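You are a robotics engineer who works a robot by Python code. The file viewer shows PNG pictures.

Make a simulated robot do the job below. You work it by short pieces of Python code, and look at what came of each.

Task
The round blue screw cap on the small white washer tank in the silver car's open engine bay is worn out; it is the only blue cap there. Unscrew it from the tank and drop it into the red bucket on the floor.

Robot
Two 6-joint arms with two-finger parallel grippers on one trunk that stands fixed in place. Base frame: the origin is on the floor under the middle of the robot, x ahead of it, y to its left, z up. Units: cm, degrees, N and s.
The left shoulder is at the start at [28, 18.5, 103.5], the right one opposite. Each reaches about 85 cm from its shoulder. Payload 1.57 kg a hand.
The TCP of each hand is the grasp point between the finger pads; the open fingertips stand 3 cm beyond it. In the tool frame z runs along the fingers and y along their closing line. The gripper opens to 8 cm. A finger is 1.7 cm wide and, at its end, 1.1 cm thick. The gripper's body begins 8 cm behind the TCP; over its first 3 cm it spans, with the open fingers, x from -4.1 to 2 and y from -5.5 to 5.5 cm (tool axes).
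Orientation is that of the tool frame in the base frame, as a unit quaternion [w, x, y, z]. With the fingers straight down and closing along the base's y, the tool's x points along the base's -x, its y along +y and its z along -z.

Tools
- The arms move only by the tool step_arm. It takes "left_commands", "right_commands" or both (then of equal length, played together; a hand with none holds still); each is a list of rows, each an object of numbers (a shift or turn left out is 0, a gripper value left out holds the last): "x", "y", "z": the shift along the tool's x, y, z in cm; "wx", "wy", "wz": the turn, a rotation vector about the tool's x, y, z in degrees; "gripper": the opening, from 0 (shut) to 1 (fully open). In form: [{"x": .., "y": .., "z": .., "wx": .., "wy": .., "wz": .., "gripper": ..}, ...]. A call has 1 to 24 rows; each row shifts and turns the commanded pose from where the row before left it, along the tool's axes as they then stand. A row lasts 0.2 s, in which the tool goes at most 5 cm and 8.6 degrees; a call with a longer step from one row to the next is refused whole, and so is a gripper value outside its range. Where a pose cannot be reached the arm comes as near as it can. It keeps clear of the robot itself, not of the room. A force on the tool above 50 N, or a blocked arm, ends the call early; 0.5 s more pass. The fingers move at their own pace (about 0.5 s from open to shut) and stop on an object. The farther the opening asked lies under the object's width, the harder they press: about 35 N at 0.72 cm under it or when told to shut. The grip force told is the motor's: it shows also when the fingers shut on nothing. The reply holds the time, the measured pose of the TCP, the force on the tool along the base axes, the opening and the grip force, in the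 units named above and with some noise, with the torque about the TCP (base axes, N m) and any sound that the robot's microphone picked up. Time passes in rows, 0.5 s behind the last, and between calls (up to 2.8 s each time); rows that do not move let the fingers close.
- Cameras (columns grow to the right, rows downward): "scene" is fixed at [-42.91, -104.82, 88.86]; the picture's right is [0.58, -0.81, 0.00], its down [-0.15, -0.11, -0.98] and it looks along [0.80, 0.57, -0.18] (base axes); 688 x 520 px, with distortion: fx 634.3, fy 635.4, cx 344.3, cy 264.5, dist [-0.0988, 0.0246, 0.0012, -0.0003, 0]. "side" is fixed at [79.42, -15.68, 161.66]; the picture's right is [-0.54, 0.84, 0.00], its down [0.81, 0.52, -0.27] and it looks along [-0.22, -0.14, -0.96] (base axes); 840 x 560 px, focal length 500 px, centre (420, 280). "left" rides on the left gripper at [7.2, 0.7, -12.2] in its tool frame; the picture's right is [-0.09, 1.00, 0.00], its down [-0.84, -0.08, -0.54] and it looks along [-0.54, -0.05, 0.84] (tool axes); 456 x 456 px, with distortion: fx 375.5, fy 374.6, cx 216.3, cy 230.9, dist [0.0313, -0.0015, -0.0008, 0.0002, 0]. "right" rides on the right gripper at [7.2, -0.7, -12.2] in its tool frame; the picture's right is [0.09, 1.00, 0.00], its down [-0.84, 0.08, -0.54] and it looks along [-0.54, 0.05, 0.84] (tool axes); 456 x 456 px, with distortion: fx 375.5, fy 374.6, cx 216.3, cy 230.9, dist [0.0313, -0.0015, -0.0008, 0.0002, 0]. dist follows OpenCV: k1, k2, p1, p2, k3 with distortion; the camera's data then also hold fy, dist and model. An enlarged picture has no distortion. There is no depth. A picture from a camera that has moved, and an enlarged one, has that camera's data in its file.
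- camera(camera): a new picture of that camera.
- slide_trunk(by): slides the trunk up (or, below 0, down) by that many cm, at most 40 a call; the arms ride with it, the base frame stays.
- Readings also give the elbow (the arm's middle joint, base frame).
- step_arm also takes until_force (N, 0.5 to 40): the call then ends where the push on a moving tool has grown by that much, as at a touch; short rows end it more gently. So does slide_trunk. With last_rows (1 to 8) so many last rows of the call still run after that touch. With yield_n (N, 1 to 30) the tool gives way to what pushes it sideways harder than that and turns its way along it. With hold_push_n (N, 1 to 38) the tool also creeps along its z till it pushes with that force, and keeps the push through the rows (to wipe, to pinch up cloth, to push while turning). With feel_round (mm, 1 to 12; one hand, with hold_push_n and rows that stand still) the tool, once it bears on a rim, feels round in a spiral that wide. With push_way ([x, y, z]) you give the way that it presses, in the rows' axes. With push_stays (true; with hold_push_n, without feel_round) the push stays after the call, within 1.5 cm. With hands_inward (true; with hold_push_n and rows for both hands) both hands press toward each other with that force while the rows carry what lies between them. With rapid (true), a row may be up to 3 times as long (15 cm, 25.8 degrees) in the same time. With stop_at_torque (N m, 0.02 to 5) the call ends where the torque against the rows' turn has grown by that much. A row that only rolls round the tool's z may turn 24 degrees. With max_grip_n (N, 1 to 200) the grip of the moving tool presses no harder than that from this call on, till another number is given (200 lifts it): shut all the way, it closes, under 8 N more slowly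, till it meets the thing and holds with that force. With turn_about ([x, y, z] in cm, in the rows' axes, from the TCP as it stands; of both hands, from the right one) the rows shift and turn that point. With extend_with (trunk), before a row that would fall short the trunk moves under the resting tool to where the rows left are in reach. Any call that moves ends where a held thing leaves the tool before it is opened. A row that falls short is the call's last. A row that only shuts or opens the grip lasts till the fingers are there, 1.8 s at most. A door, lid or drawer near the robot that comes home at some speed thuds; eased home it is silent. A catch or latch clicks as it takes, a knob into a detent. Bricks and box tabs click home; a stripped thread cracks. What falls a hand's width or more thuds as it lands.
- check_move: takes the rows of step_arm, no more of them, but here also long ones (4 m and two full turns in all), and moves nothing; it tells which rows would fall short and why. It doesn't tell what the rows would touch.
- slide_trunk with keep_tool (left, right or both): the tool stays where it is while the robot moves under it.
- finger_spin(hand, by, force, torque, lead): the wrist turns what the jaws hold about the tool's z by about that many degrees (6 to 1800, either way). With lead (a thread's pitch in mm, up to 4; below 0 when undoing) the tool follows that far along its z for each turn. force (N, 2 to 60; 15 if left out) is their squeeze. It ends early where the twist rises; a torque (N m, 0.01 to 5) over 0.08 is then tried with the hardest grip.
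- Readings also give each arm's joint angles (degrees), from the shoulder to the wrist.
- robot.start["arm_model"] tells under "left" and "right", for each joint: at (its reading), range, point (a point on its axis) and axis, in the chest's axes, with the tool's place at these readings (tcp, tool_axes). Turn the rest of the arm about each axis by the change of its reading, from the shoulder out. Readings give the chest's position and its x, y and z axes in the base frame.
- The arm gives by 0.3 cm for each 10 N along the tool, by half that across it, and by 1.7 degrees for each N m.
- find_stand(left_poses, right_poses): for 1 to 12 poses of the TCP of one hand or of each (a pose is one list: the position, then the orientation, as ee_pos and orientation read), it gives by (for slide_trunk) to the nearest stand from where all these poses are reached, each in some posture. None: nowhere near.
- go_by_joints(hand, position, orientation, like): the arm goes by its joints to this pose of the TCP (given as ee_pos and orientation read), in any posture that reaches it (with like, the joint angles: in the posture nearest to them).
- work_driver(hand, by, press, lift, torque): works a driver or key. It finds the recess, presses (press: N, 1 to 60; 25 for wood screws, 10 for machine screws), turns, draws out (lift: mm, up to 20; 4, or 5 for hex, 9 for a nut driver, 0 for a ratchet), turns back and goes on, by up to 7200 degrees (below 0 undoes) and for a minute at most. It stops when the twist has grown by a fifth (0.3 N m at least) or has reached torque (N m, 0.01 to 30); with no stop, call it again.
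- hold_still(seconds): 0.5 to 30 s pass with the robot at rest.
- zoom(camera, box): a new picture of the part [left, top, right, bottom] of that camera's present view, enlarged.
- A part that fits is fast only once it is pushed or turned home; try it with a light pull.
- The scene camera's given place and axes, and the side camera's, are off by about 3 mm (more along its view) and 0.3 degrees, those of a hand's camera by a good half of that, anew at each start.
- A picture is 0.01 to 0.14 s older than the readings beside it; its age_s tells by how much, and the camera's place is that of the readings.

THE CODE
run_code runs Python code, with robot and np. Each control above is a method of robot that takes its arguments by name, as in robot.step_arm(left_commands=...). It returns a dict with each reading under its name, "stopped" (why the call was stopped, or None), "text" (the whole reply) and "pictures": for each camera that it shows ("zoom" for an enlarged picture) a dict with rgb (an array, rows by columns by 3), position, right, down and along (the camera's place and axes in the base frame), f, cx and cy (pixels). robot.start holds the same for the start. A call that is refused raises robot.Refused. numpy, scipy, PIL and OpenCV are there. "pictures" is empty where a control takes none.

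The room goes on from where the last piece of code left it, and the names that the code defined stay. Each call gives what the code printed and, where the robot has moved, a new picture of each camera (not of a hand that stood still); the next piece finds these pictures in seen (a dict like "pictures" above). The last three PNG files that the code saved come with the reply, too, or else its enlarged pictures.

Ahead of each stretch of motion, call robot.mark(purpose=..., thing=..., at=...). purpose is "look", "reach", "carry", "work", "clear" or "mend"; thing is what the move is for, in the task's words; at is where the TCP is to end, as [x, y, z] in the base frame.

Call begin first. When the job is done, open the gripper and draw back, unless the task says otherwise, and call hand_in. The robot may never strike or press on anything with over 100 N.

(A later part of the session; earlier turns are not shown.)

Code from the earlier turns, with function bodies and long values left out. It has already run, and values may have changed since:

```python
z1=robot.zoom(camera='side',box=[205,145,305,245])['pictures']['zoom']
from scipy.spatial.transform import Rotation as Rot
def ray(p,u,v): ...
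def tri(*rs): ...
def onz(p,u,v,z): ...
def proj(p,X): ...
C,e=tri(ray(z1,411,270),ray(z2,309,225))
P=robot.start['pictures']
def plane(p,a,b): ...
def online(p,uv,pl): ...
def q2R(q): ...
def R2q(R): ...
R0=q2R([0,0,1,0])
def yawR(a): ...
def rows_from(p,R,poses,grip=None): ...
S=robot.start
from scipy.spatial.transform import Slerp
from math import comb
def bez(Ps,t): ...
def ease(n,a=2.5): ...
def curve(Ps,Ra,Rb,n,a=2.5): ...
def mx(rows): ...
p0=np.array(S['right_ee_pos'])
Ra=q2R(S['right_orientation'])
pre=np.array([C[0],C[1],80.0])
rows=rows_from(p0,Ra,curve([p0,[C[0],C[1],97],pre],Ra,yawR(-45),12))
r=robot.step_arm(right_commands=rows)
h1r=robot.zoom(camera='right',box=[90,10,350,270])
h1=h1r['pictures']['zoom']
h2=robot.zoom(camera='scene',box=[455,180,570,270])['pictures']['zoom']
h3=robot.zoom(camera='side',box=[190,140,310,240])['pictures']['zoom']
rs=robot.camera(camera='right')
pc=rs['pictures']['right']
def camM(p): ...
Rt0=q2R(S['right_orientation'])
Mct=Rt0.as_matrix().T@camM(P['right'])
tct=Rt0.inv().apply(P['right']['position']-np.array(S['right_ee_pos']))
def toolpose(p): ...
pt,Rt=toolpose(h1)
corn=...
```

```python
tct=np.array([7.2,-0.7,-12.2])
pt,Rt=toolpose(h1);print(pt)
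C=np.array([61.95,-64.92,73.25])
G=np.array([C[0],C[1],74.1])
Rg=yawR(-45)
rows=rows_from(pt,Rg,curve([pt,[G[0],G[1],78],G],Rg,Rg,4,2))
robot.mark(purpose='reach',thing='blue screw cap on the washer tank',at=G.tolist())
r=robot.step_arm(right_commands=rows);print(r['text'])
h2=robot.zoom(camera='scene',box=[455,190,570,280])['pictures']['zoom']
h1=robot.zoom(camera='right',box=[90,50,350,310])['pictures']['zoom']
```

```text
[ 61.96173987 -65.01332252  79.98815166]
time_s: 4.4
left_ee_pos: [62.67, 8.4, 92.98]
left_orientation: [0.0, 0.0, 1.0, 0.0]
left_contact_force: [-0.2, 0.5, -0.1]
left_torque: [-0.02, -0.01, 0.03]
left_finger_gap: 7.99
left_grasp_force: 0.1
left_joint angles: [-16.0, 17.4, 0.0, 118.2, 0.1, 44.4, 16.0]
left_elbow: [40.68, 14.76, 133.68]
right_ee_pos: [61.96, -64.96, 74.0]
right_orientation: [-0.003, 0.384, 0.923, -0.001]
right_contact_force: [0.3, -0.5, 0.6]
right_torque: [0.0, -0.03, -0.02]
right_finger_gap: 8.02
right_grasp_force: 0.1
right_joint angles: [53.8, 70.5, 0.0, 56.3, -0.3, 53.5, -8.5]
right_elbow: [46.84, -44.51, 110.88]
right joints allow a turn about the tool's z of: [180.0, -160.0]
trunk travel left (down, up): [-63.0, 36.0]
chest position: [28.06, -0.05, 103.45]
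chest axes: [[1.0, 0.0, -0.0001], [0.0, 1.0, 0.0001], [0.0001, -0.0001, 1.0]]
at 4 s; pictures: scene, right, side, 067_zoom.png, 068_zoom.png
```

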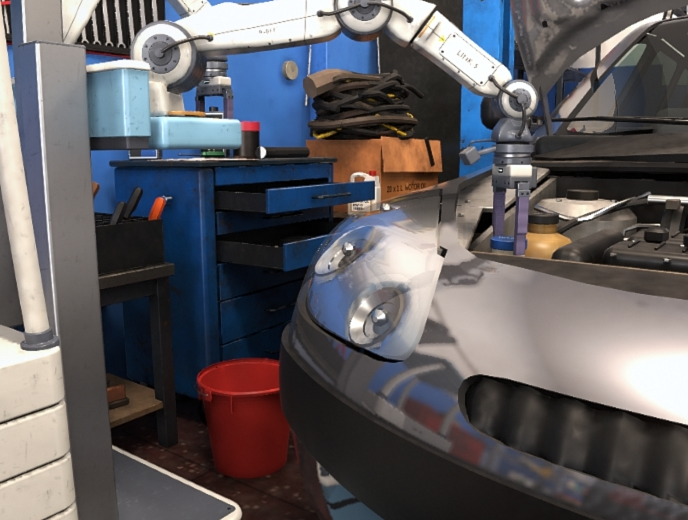

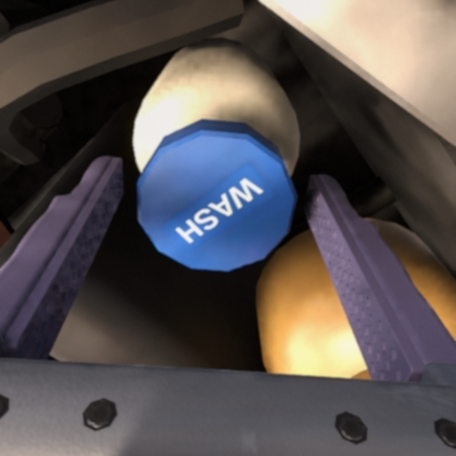

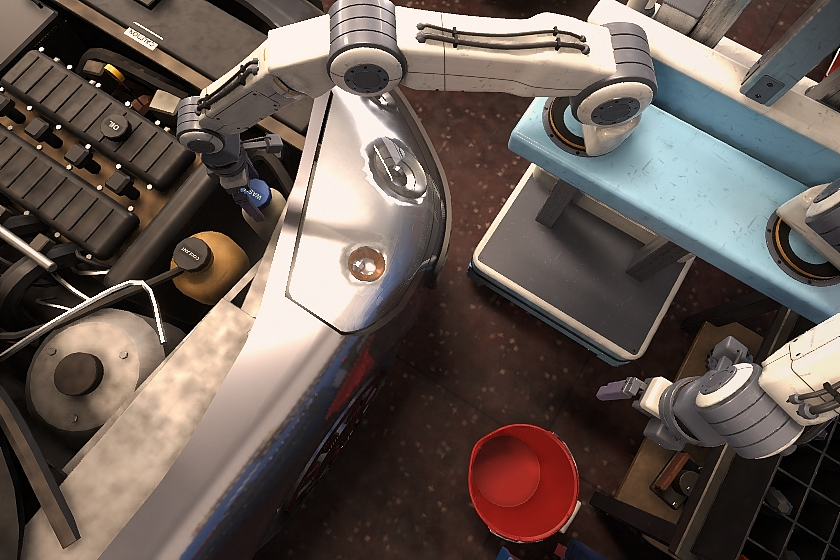

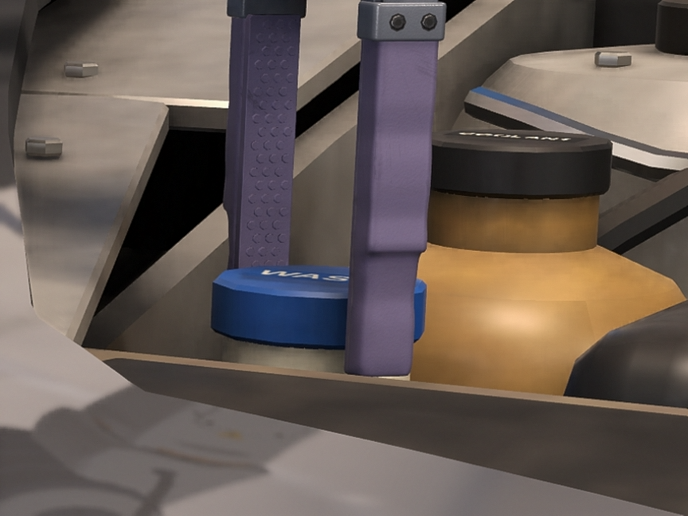

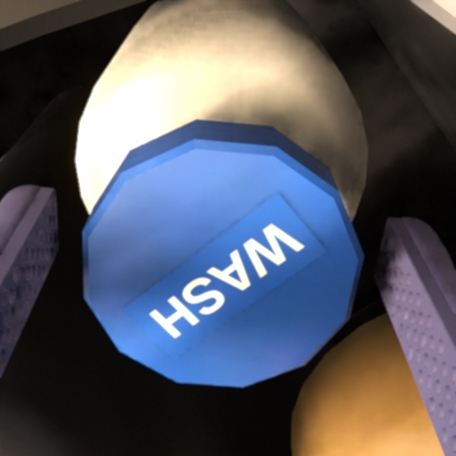

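```python
corn=[(195,139),(276,146),(337,191),(363,256),(349,318),(305,364),(243,388),(177,383),(119,350),(83,297),(83,233),(123,172)]
X=np.array([onz(h1,*c,73.1) for c in corn]);print(X.mean(0),toolpose(h1)[0],np.linalg.norm(X-X.mean(0),axis=1).mean())
robot.mark(purpose='work',thing='blue screw cap on the washer tank',at=[G[0],G[1],G[2]+0.4])
r=robot.finger_spin(hand='right',by=-900,force=25,torque=1.5,lead=-3);print(r['text'])
h2=robot.zoom(camera='scene',box=[455,190,570,280])['pictures']['zoom']
```

```text
[ 61.98547879 -64.97195492  73.1       ] [ 61.95128889 -64.88599516  73.90294   ] 3.1958418524903203
time_s: 17.9
left_ee_pos: [62.67, 8.4, 92.98]
left_orientation: [0.0, 0.0, 1.0, 0.0]
left_contact_force: [0.6, 0.6, 0.3]
left_torque: [-0.01, 0.01, -0.02]
left_finger_gap: 7.99
left_grasp_force: 0.1
left_joint angles: [-16.0, 17.4, 0.0, 118.2, 0.0, 44.4, 16.0]
left_elbow: [40.68, 14.76, 133.68]
right_ee_pos: [62.03, -65.05, 74.76]
right_orientation: [-0.001, 0.737, -0.676, 0.001]
right_contact_force: [0.1, 0.8, 0.0]
right_torque: [0.02, 0.01, 0.0]
right_finger_gap: 6.08
right_grasp_force: 20.6
right_joint angles: [53.9, 69.4, 0.0, 56.8, 0.2, 53.6, -148.9]
right_elbow: [46.63, -44.36, 111.75]
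trunk travel left (down, up): [-63.0, 36.0]
chest position: [28.06, -0.05, 103.45]
chest axes: [[1.0, 0.0, -0.0001], [0.0, 1.0, 0.0001], [0.0001, -0.0001, 1.0]]
fingers rolled: -320.0
strokes: 3
stopped: it has come off its thread and is still held
at 18 s; pictures: scene, right, side, 071_zoom.png
```

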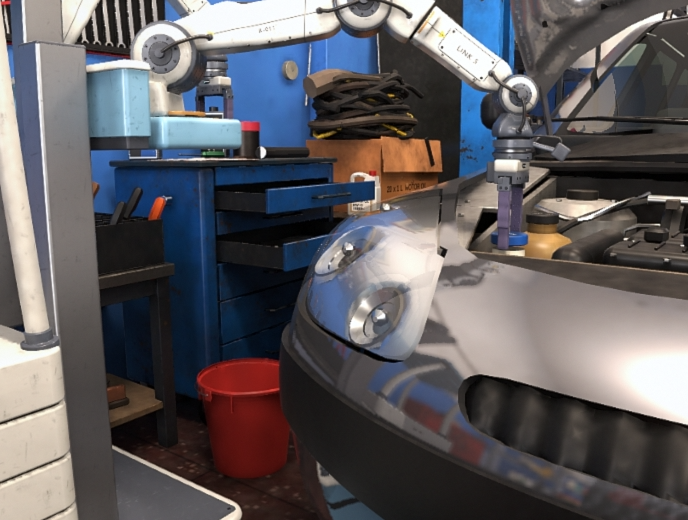

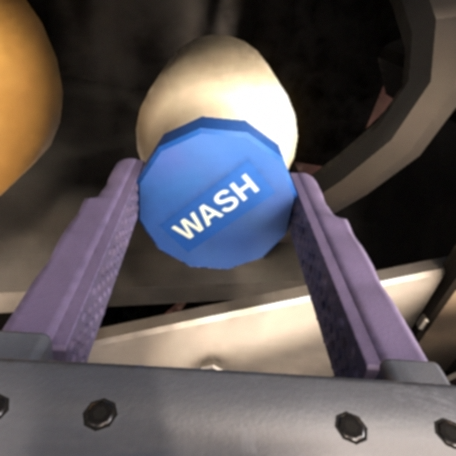

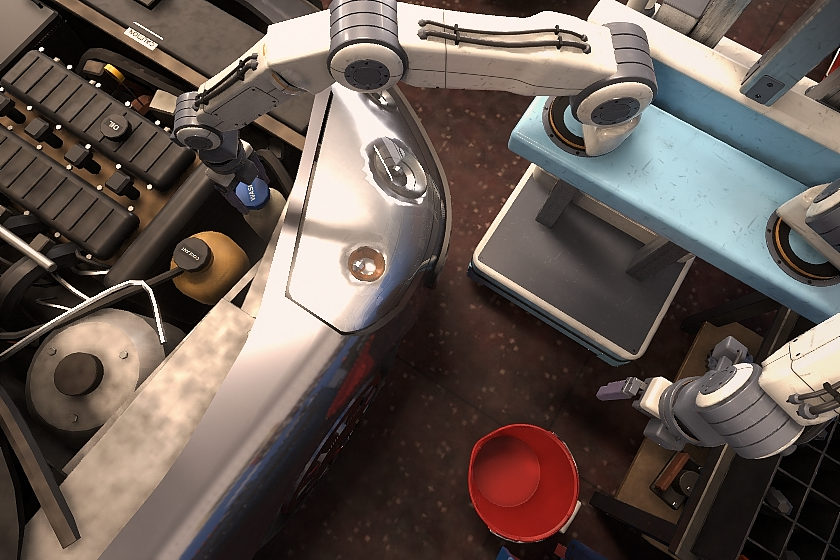

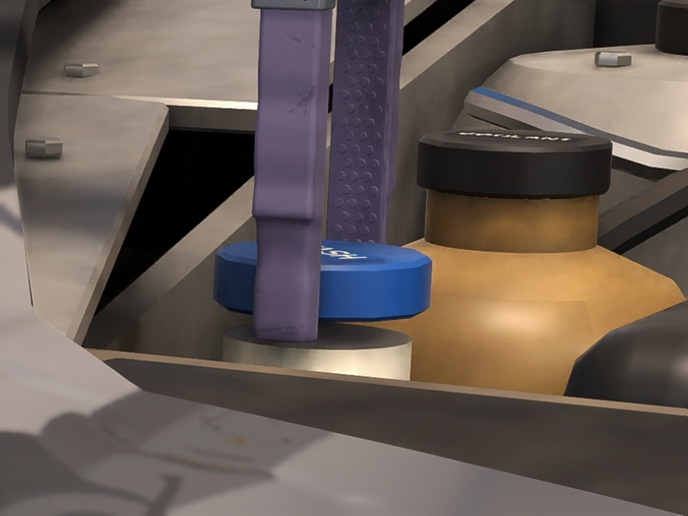

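```python
from scipy.interpolate import CubicSpline
pR=np.array(r['right_ee_pos']);RR=q2R(r['right_orientation'])
pL=np.array(r['left_ee_pos']);RL=q2R(r['left_orientation'])
def dropR(tilt,az=33.8): return Rot.from_euler('z',az,degrees=True)*Rot.from_euler('y',-tilt,degrees=True)*R0
for tilt in (20,30,40):
  zs=[75,70,66,62,58,54,50]
  rr=rows_from(pR,RR,[(pR+[0,0,15],RR),([70,-25,90],yawR(50))]+[([86.4,-18.5,z],dropR(tilt,0)) for z in zs])
  print('ahead',tilt,robot.check_move(right_commands=rr)['text'])
  rr=rows_from(pR,RR,[(pR+[0,0,15],RR),([70,-25,90],yawR(50))]+[([76.5,14.2,z],dropR(tilt)) for z in zs])
  lr=rows_from(pL,RL,[([57,26,93],RL)]*len(rr))
  print('bucket',tilt,robot.check_move(right_commands=rr,left_commands=lr)['text'])
```

```text
ahead 20 every row is in reach
bucket 20 every row is in reach
ahead 30 every row is in reach
bucket 30 every row is in reach
ahead 40 right hand would fall short: row 3, 4, 5, 6, 7, 8, 9 (row 3: joint 4, 6 at its end (1 is at the shoulder); short by 2.9 cm and 8.0 degrees; another posture of the arm reaches the last pose; with extend_with the robot looks for a place from which the rows are in reach)
bucket 40 right hand would fall short: row 3, 4, 5, 6, 7, 8, 9 (row 3: joint 4 at its end (1 is at the shoulder); short by 4.1 cm and 4.0 degrees; another posture of the arm reaches the last pose; with extend_with the robot looks for a place from which the rows are in reach)
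at 18 s; pictures: scene, side
```

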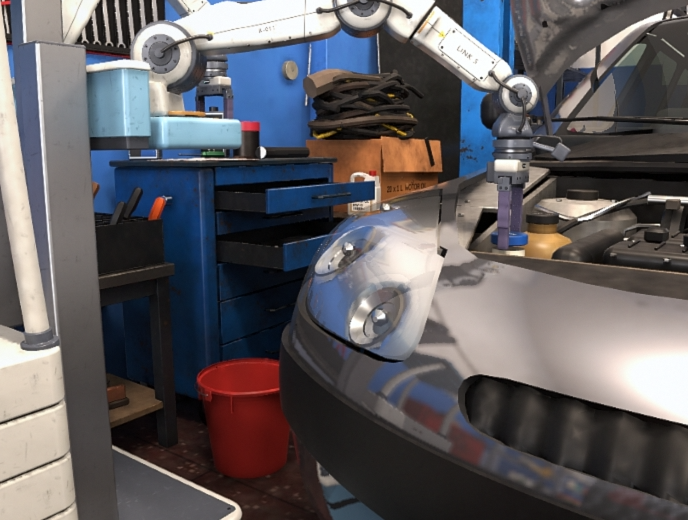

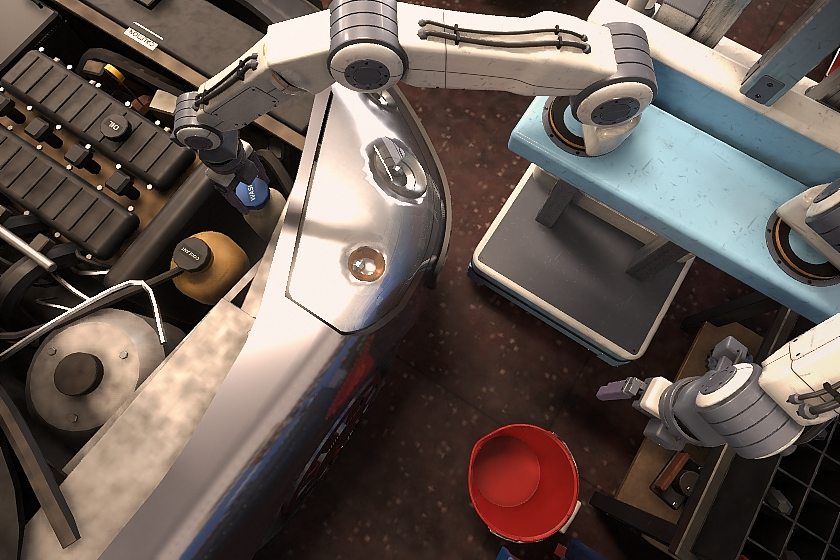

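```python
W=np.array([pR,pR+[0,0,3],pR+[0,0.1,6.2],[62.5,-62,87.5],[64,-53,90.5],[66.5,-38,90],[69.5,-22,85.5],[73,-4,77],[75.8,10,67],[76.6,14.2,60]])
s=np.r_[0,np.cumsum(np.linalg.norm(np.diff(W,axis=0),axis=1))];cs=CubicSpline(s/s[-1],W,bc_type='natural')
sm=lambda x:(lambda t:t*t*(3-2*t))(np.clip(x,0,1))
yaw0=(RR*R0.inv()).as_euler('zyx',degrees=True)[0];print(yaw0,s[-1])
Rs=yawR(yaw0)
poses=[]
for u in ease(24,3.3):
    p=cs(u);az=np.degrees(np.arctan2(p[1]+18.5,p[0]-28.05))
    ax=np.array([np.sin(np.radians(az)),-np.cos(np.radians(az)),0])
    poses.append((p,Rot.from_rotvec(ax*np.radians(17*sm((u-.5)/.5)))*yawR(yaw0+(34-yaw0)*sm((u-.04)/.9))))
rr=rows_from(pR,Rs,poses)
Lg=np.array([57,26,93.])
lr=rows_from(pL,RL,[(pL+(Lg-pL)*sm((i+1)/12),RL) for i in range(24)])
print(mx(rr),mx(lr),poses[-1][1].apply([0,0,1]));print(np.array([p for p,_ in poses]).round(1))
ck=robot.check_move(right_commands=rr,left_commands=lr)['text'];print(ck)
if 'every row is in reach' in ck and mx(rr)[0]<5:
    robot.mark(purpose='carry',thing='blue cap to the red bucket',at=[76.9,14.4,31.5])
    r=robot.step_arm(right_commands=rr,left_commands=lr);print(r['text'])
```

```text
94.94392175149119 100.94547023685655
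(np.float64(4.875323070576184), np.float64(4.686448882591316)) (np.float64(2.2899473230427696), np.float64(0.0)) [ 0.2424968   0.16332946 -0.95630476]
[[ 62.  -65.   76.2]
 [ 62.  -65.1  79. ]
 [ 62.1 -64.5  83.3]
 [ 62.5 -62.2  87.3]
 [ 63.1 -58.3  89.6]
 [ 63.9 -53.5  90.5]
 [ 64.7 -48.8  90.7]
 [ 65.4 -44.2  90.7]
 [ 66.2 -39.7  90.2]
 [ 67.  -35.2  89.5]
 [ 67.8 -30.7  88.4]
 [ 68.7 -26.3  87.1]
 [ 69.5 -22.   85.5]
 [ 70.3 -17.7  83.7]
 [ 71.1 -13.6  81.8]
 [ 71.9  -9.5  79.8]
 [ 72.7  -5.3  77.7]
 [ 73.6  -1.2  75.5]
 [ 74.4   2.9  73.1]
 [ 75.1   6.6  70.4]
 [ 75.8   9.8  67.2]
 [ 76.2  12.2  63.8]
 [ 76.5  13.5  61.3]
 [ 76.6  14.2  60. ]]
every row is in reach
time_s: 23.2
left_ee_pos: [57.04, 26.12, 92.89]
left_orientation: [0.0, 0.0, 1.0, 0.0]
left_contact_force: [-0.6, -1.1, 0.0]
left_torque: [0.01, 0.04, 0.01]
left_finger_gap: 7.99
left_grasp_force: 0.0
left_joint angles: [14.7, 8.8, 0.0, 131.0, 0.1, 40.1, -14.8]
left_elbow: [36.13, 20.46, 135.23]
right_ee_pos: [76.57, 14.21, 60.12]
right_orientation: [0.143, -0.29, 0.945, 0.044]
right_contact_force: [0.3, 0.1, -0.5]
right_torque: [-0.04, 0.01, -0.02]
right_finger_gap: 6.07
right_grasp_force: 34.6
right_joint angles: [-34.0, 82.8, 0.0, 64.1, -0.4, 15.9, 0.3]
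right_elbow: [55.38, 0.02, 104.2]
left joints allow a turn about the tool's z of: [150.0, -180.0]
right joints allow a turn about the tool's z of: [170.0, -170.0]
trunk travel left (down, up): [-63.0, 36.0]
chest position: [28.06, -0.03, 103.45]
chest axes: [[1.0, 0.0, -0.0001], [0.0, 1.0, -0.0001], [0.0001, 0.0001, 1.0]]
at 23 s; pictures: scene, right, left, side
```

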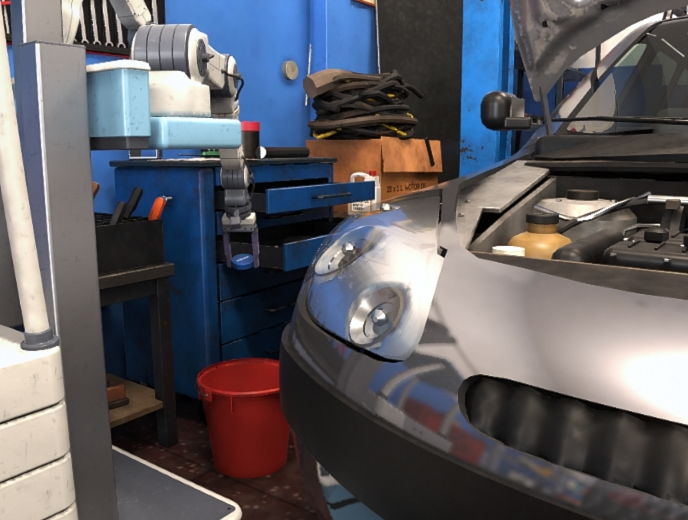

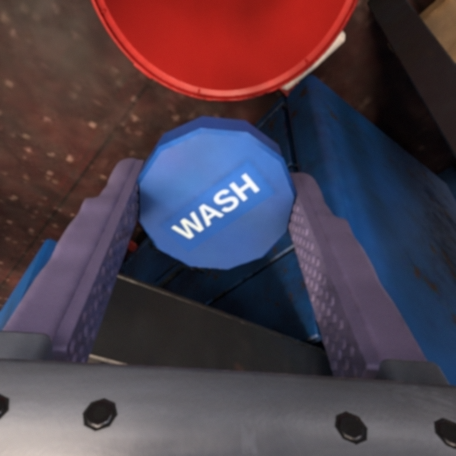

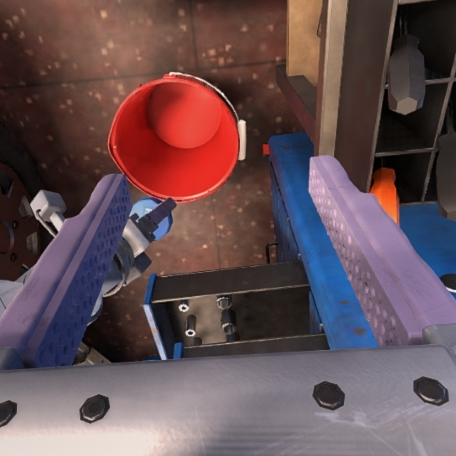

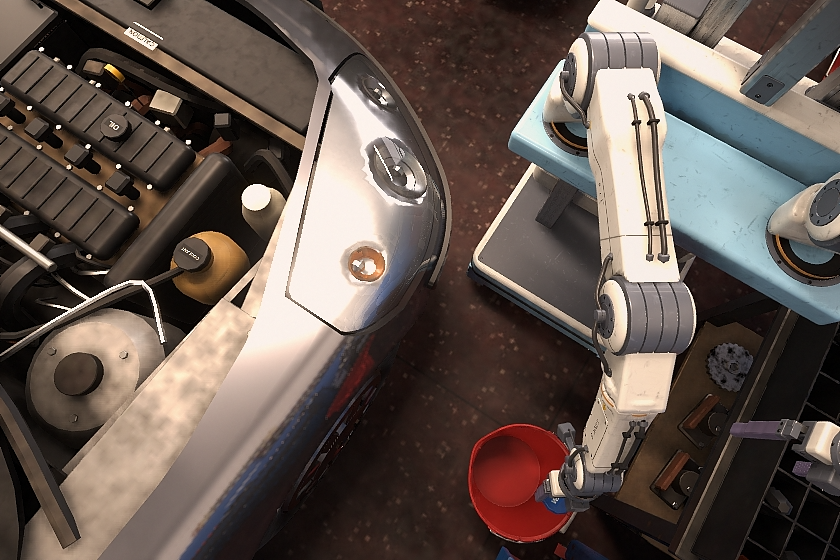

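```python
print('bucket',tri(ray(seen['left'],175,137),ray(P['left'],256,105),ray(P['side'],524,483),ray(P['scene'],247,377)))
print([onz(seen['right'],*uv,25.5).round(1) for uv in [(92,0),(140,73),(220,100),(305,75),(358,0)]])
robot.mark(purpose='carry',thing='blue cap to the red bucket',at=[76.6,14.2,32.1])
r=robot.slide_trunk(by=-28);print(r['text'])
```

```text
bucket (array([77.18471454, 15.18576612, 25.05016712]), [1.2828042649708074, 0.4528390343960033, 1.2315175460523047, 0.670445414246375])
[array([89.1,  6.2, 25.5]), array([92.8, 14.1, 25.5]), array([89.3, 23.8, 25.5]), array([80.1, 29.6, 25.5]), array([71.4, 27.6, 25.5])]
time_s: 27.0
left_ee_pos: [57.23, 26.14, 65.05]
left_orientation: [0.0, 0.0, 1.0, 0.0]
left_contact_force: [0.1, 0.1, -0.6]
left_torque: [0.0, 0.0, -0.02]
left_finger_gap: 7.99
left_grasp_force: 0.0
left_joint angles: [14.7, 8.7, 0.0, 130.9, 0.1, 40.5, -14.8]
left_elbow: [36.34, 20.85, 107.38]
right_ee_pos: [76.51, 14.04, 32.29]
right_orientation: [0.144, -0.289, 0.945, 0.042]
right_contact_force: [-0.4, 0.0, -0.1]
right_torque: [-0.02, 0.01, 0.0]
right_finger_gap: 6.07
right_grasp_force: 34.1
right_joint angles: [-34.0, 82.5, 0.0, 64.5, -0.4, 15.8, 0.2]
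right_elbow: [55.72, -0.0, 76.08]
trunk travel left (down, up): [-35.0, 64.0]
chest position: [27.98, -0.11, 75.41]
chest axes: [[1.0, 0.0, -0.0001], [0.0, 1.0, -0.0001], [0.0001, 0.0001, 1.0]]
at 27 s; pictures: scene, right, left, side
```

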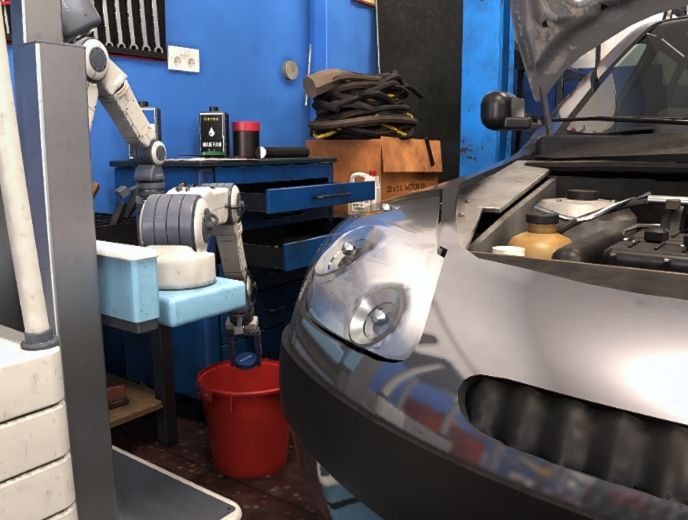

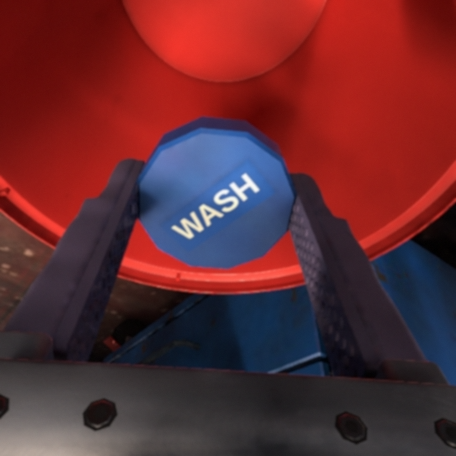

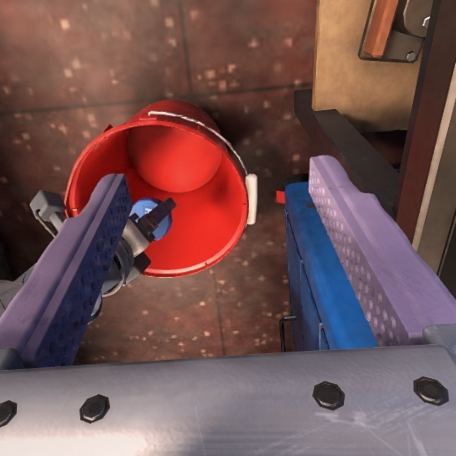

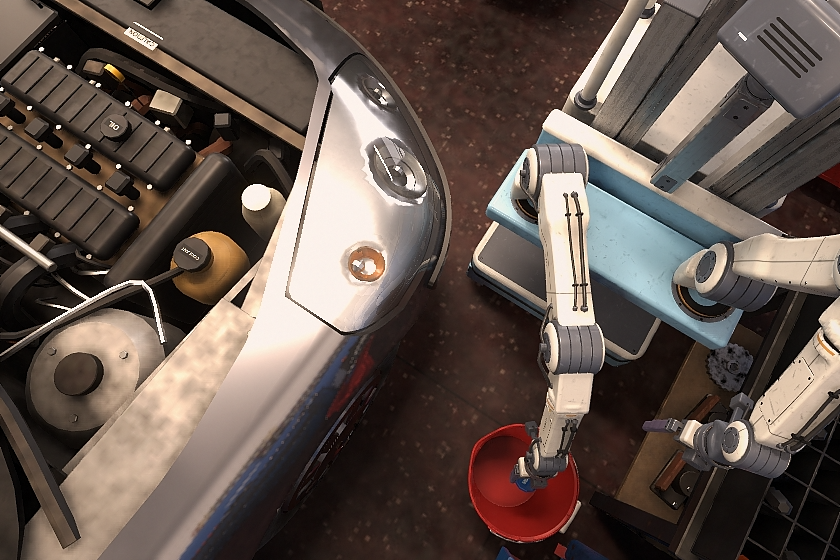

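```python
robot.mark(purpose='clear',thing='blue cap dropped into the red bucket',at=[76.5,14.1,57.3])
r=robot.step_arm(right_commands=[{'gripper':1.0}]);print(r['text'])
if r['stopped'] is None and r['right_finger_gap']>7.5:
    r=robot.slide_trunk(by=25);print(r['text'])
f1=robot.zoom(camera='side',box=[430,400,630,560])['pictures']['zoom']
f2=robot.zoom(camera='side',box=[150,100,400,350])['pictures']['zoom']
f3=robot.zoom(camera='left',box=[90,50,270,230])['pictures']['zoom']
```

```text
time_s: 27.6
left_ee_pos: [57.02, 26.18, 64.8]
left_orientation: [0.0, 0.0, 1.0, 0.0]
left_contact_force: [-0.2, 0.0, 0.8]
left_mean force: [-0.07, -0.09, 0.01]
left_torque: [-0.02, -0.01, -0.01]
left_finger_gap: 7.99
left_grasp_force: 0.1
left_joint angles: [14.7, 8.8, 0.0, 131.0, 0.1, 40.2, -14.8]
left_elbow: [36.24, 20.62, 107.42]
right_ee_pos: [76.63, 14.15, 32.19]
right_orientation: [0.143, -0.29, 0.945, 0.042]
right_contact_force: [-0.1, 0.2, -0.1]
right_mean force: [-0.02, -0.18, 0.39]
right_torque: [0.02, 0.0, 0.02]
right_finger_gap: 7.95
right_grasp_force: 0.1
right_joint angles: [-34.0, 82.6, 0.0, 64.3, -0.4, 15.8, 0.2]
right_elbow: [55.19, 0.2, 76.2]
right joints allow a turn about the tool's z of: [170.0, -170.0]
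trunk travel left (down, up): [-35.0, 64.0]
chest position: [27.98, -0.11, 75.43]
chest axes: [[1.0, 0.0, -0.0001], [0.0, 1.0, -0.0001], [0.0001, 0.0001, 1.0]]
heard: thud
time_s: 31.2
left_ee_pos: [57.03, 26.09, 89.75]
left_orientation: [-0.001, 0.0, 1.0, -0.001]
left_contact_force: [-0.4, -1.1, 0.6]
left_torque: [0.03, 0.03, 0.02]
left_finger_gap: 7.99
left_grasp_force: 0.0
left_joint angles: [14.7, 8.9, 0.0, 131.1, 0.1, 40.0, -14.8]
left_elbow: [36.48, 20.87, 132.34]
right_ee_pos: [76.6, 14.1, 57.11]
right_orientation: [0.143, -0.29, 0.945, 0.042]
right_contact_force: [0.4, 0.1, -0.2]
right_torque: [0.0, -0.03, 0.01]
right_finger_gap: 7.95
right_grasp_force: 0.1
right_joint angles: [-33.9, 83.0, 0.0, 63.8, -0.4, 16.0, 0.2]
right_elbow: [55.23, 0.23, 101.08]
trunk travel left (down, up): [-60.0, 39.0]
chest position: [27.98, 0.03, 100.52]
chest axes: [[1.0, 0.0, -0.0001], [0.0, 1.0, -0.0001], [0.0001, 0.0001, 1.0]]
at 31 s; pictures: scene, right, left, side, 087_zoom.png, 088_zoom.png, 089_zoom.png
```

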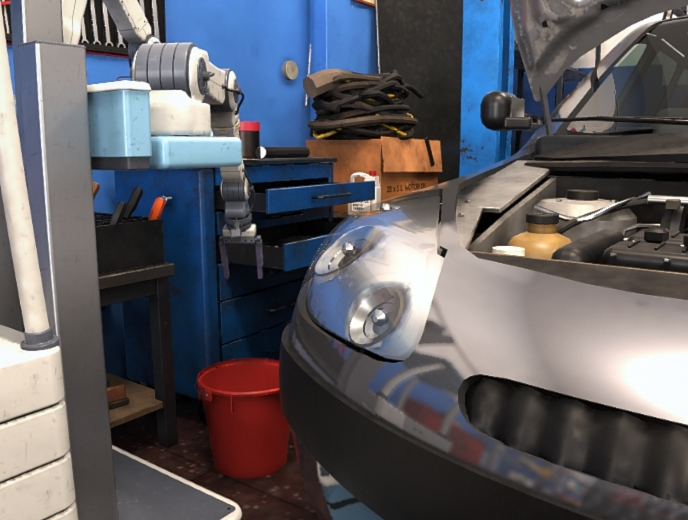

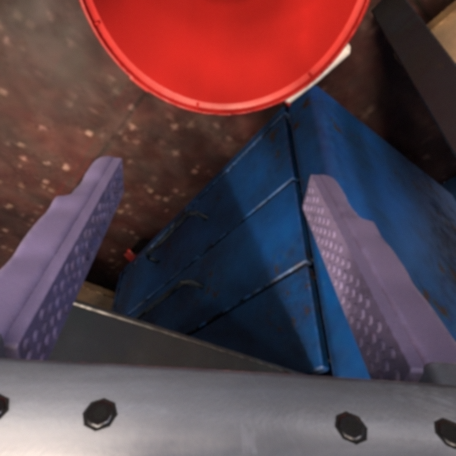

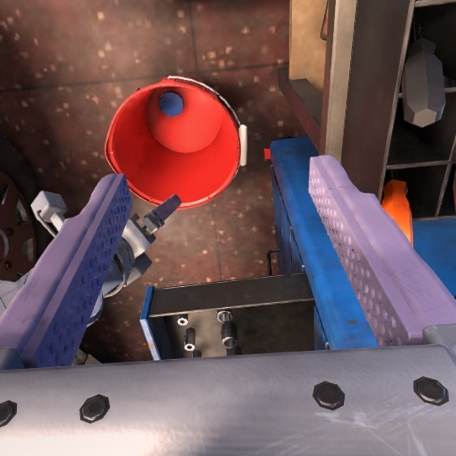

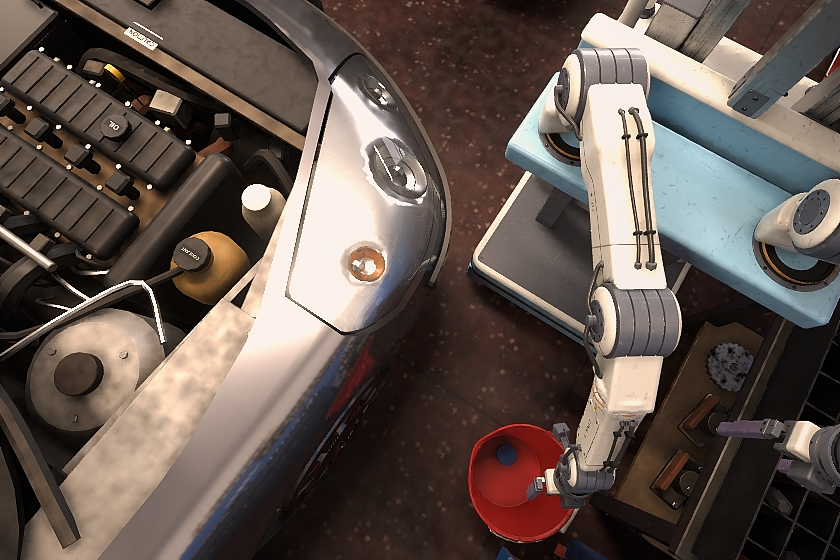

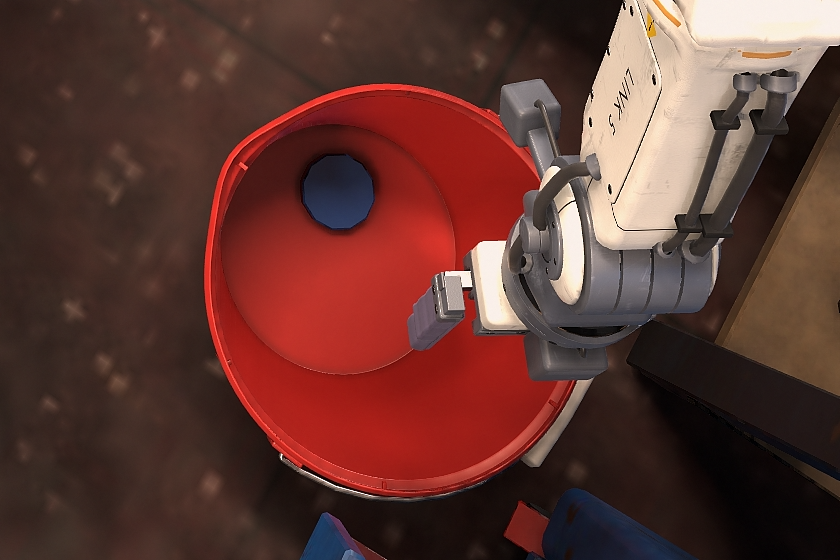

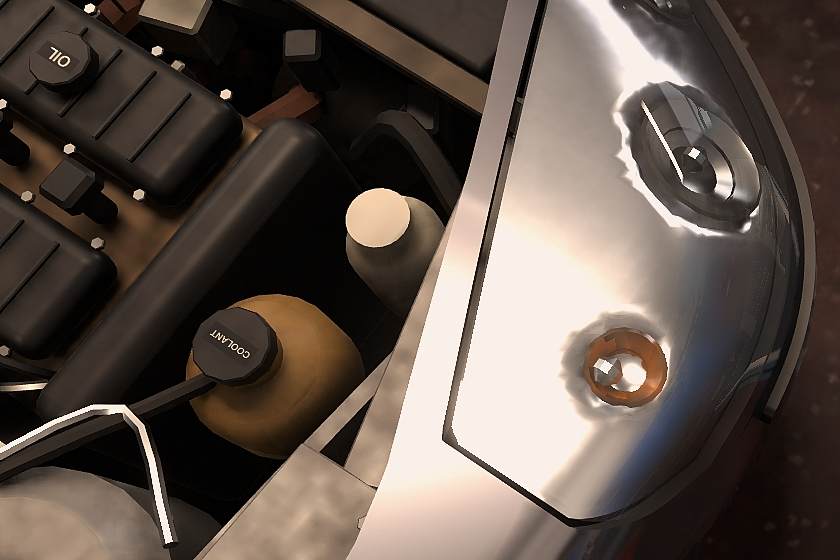

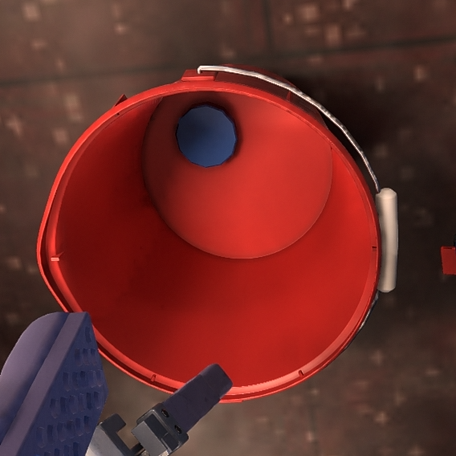

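Request:
hand_in()

```text
Handed in.
```

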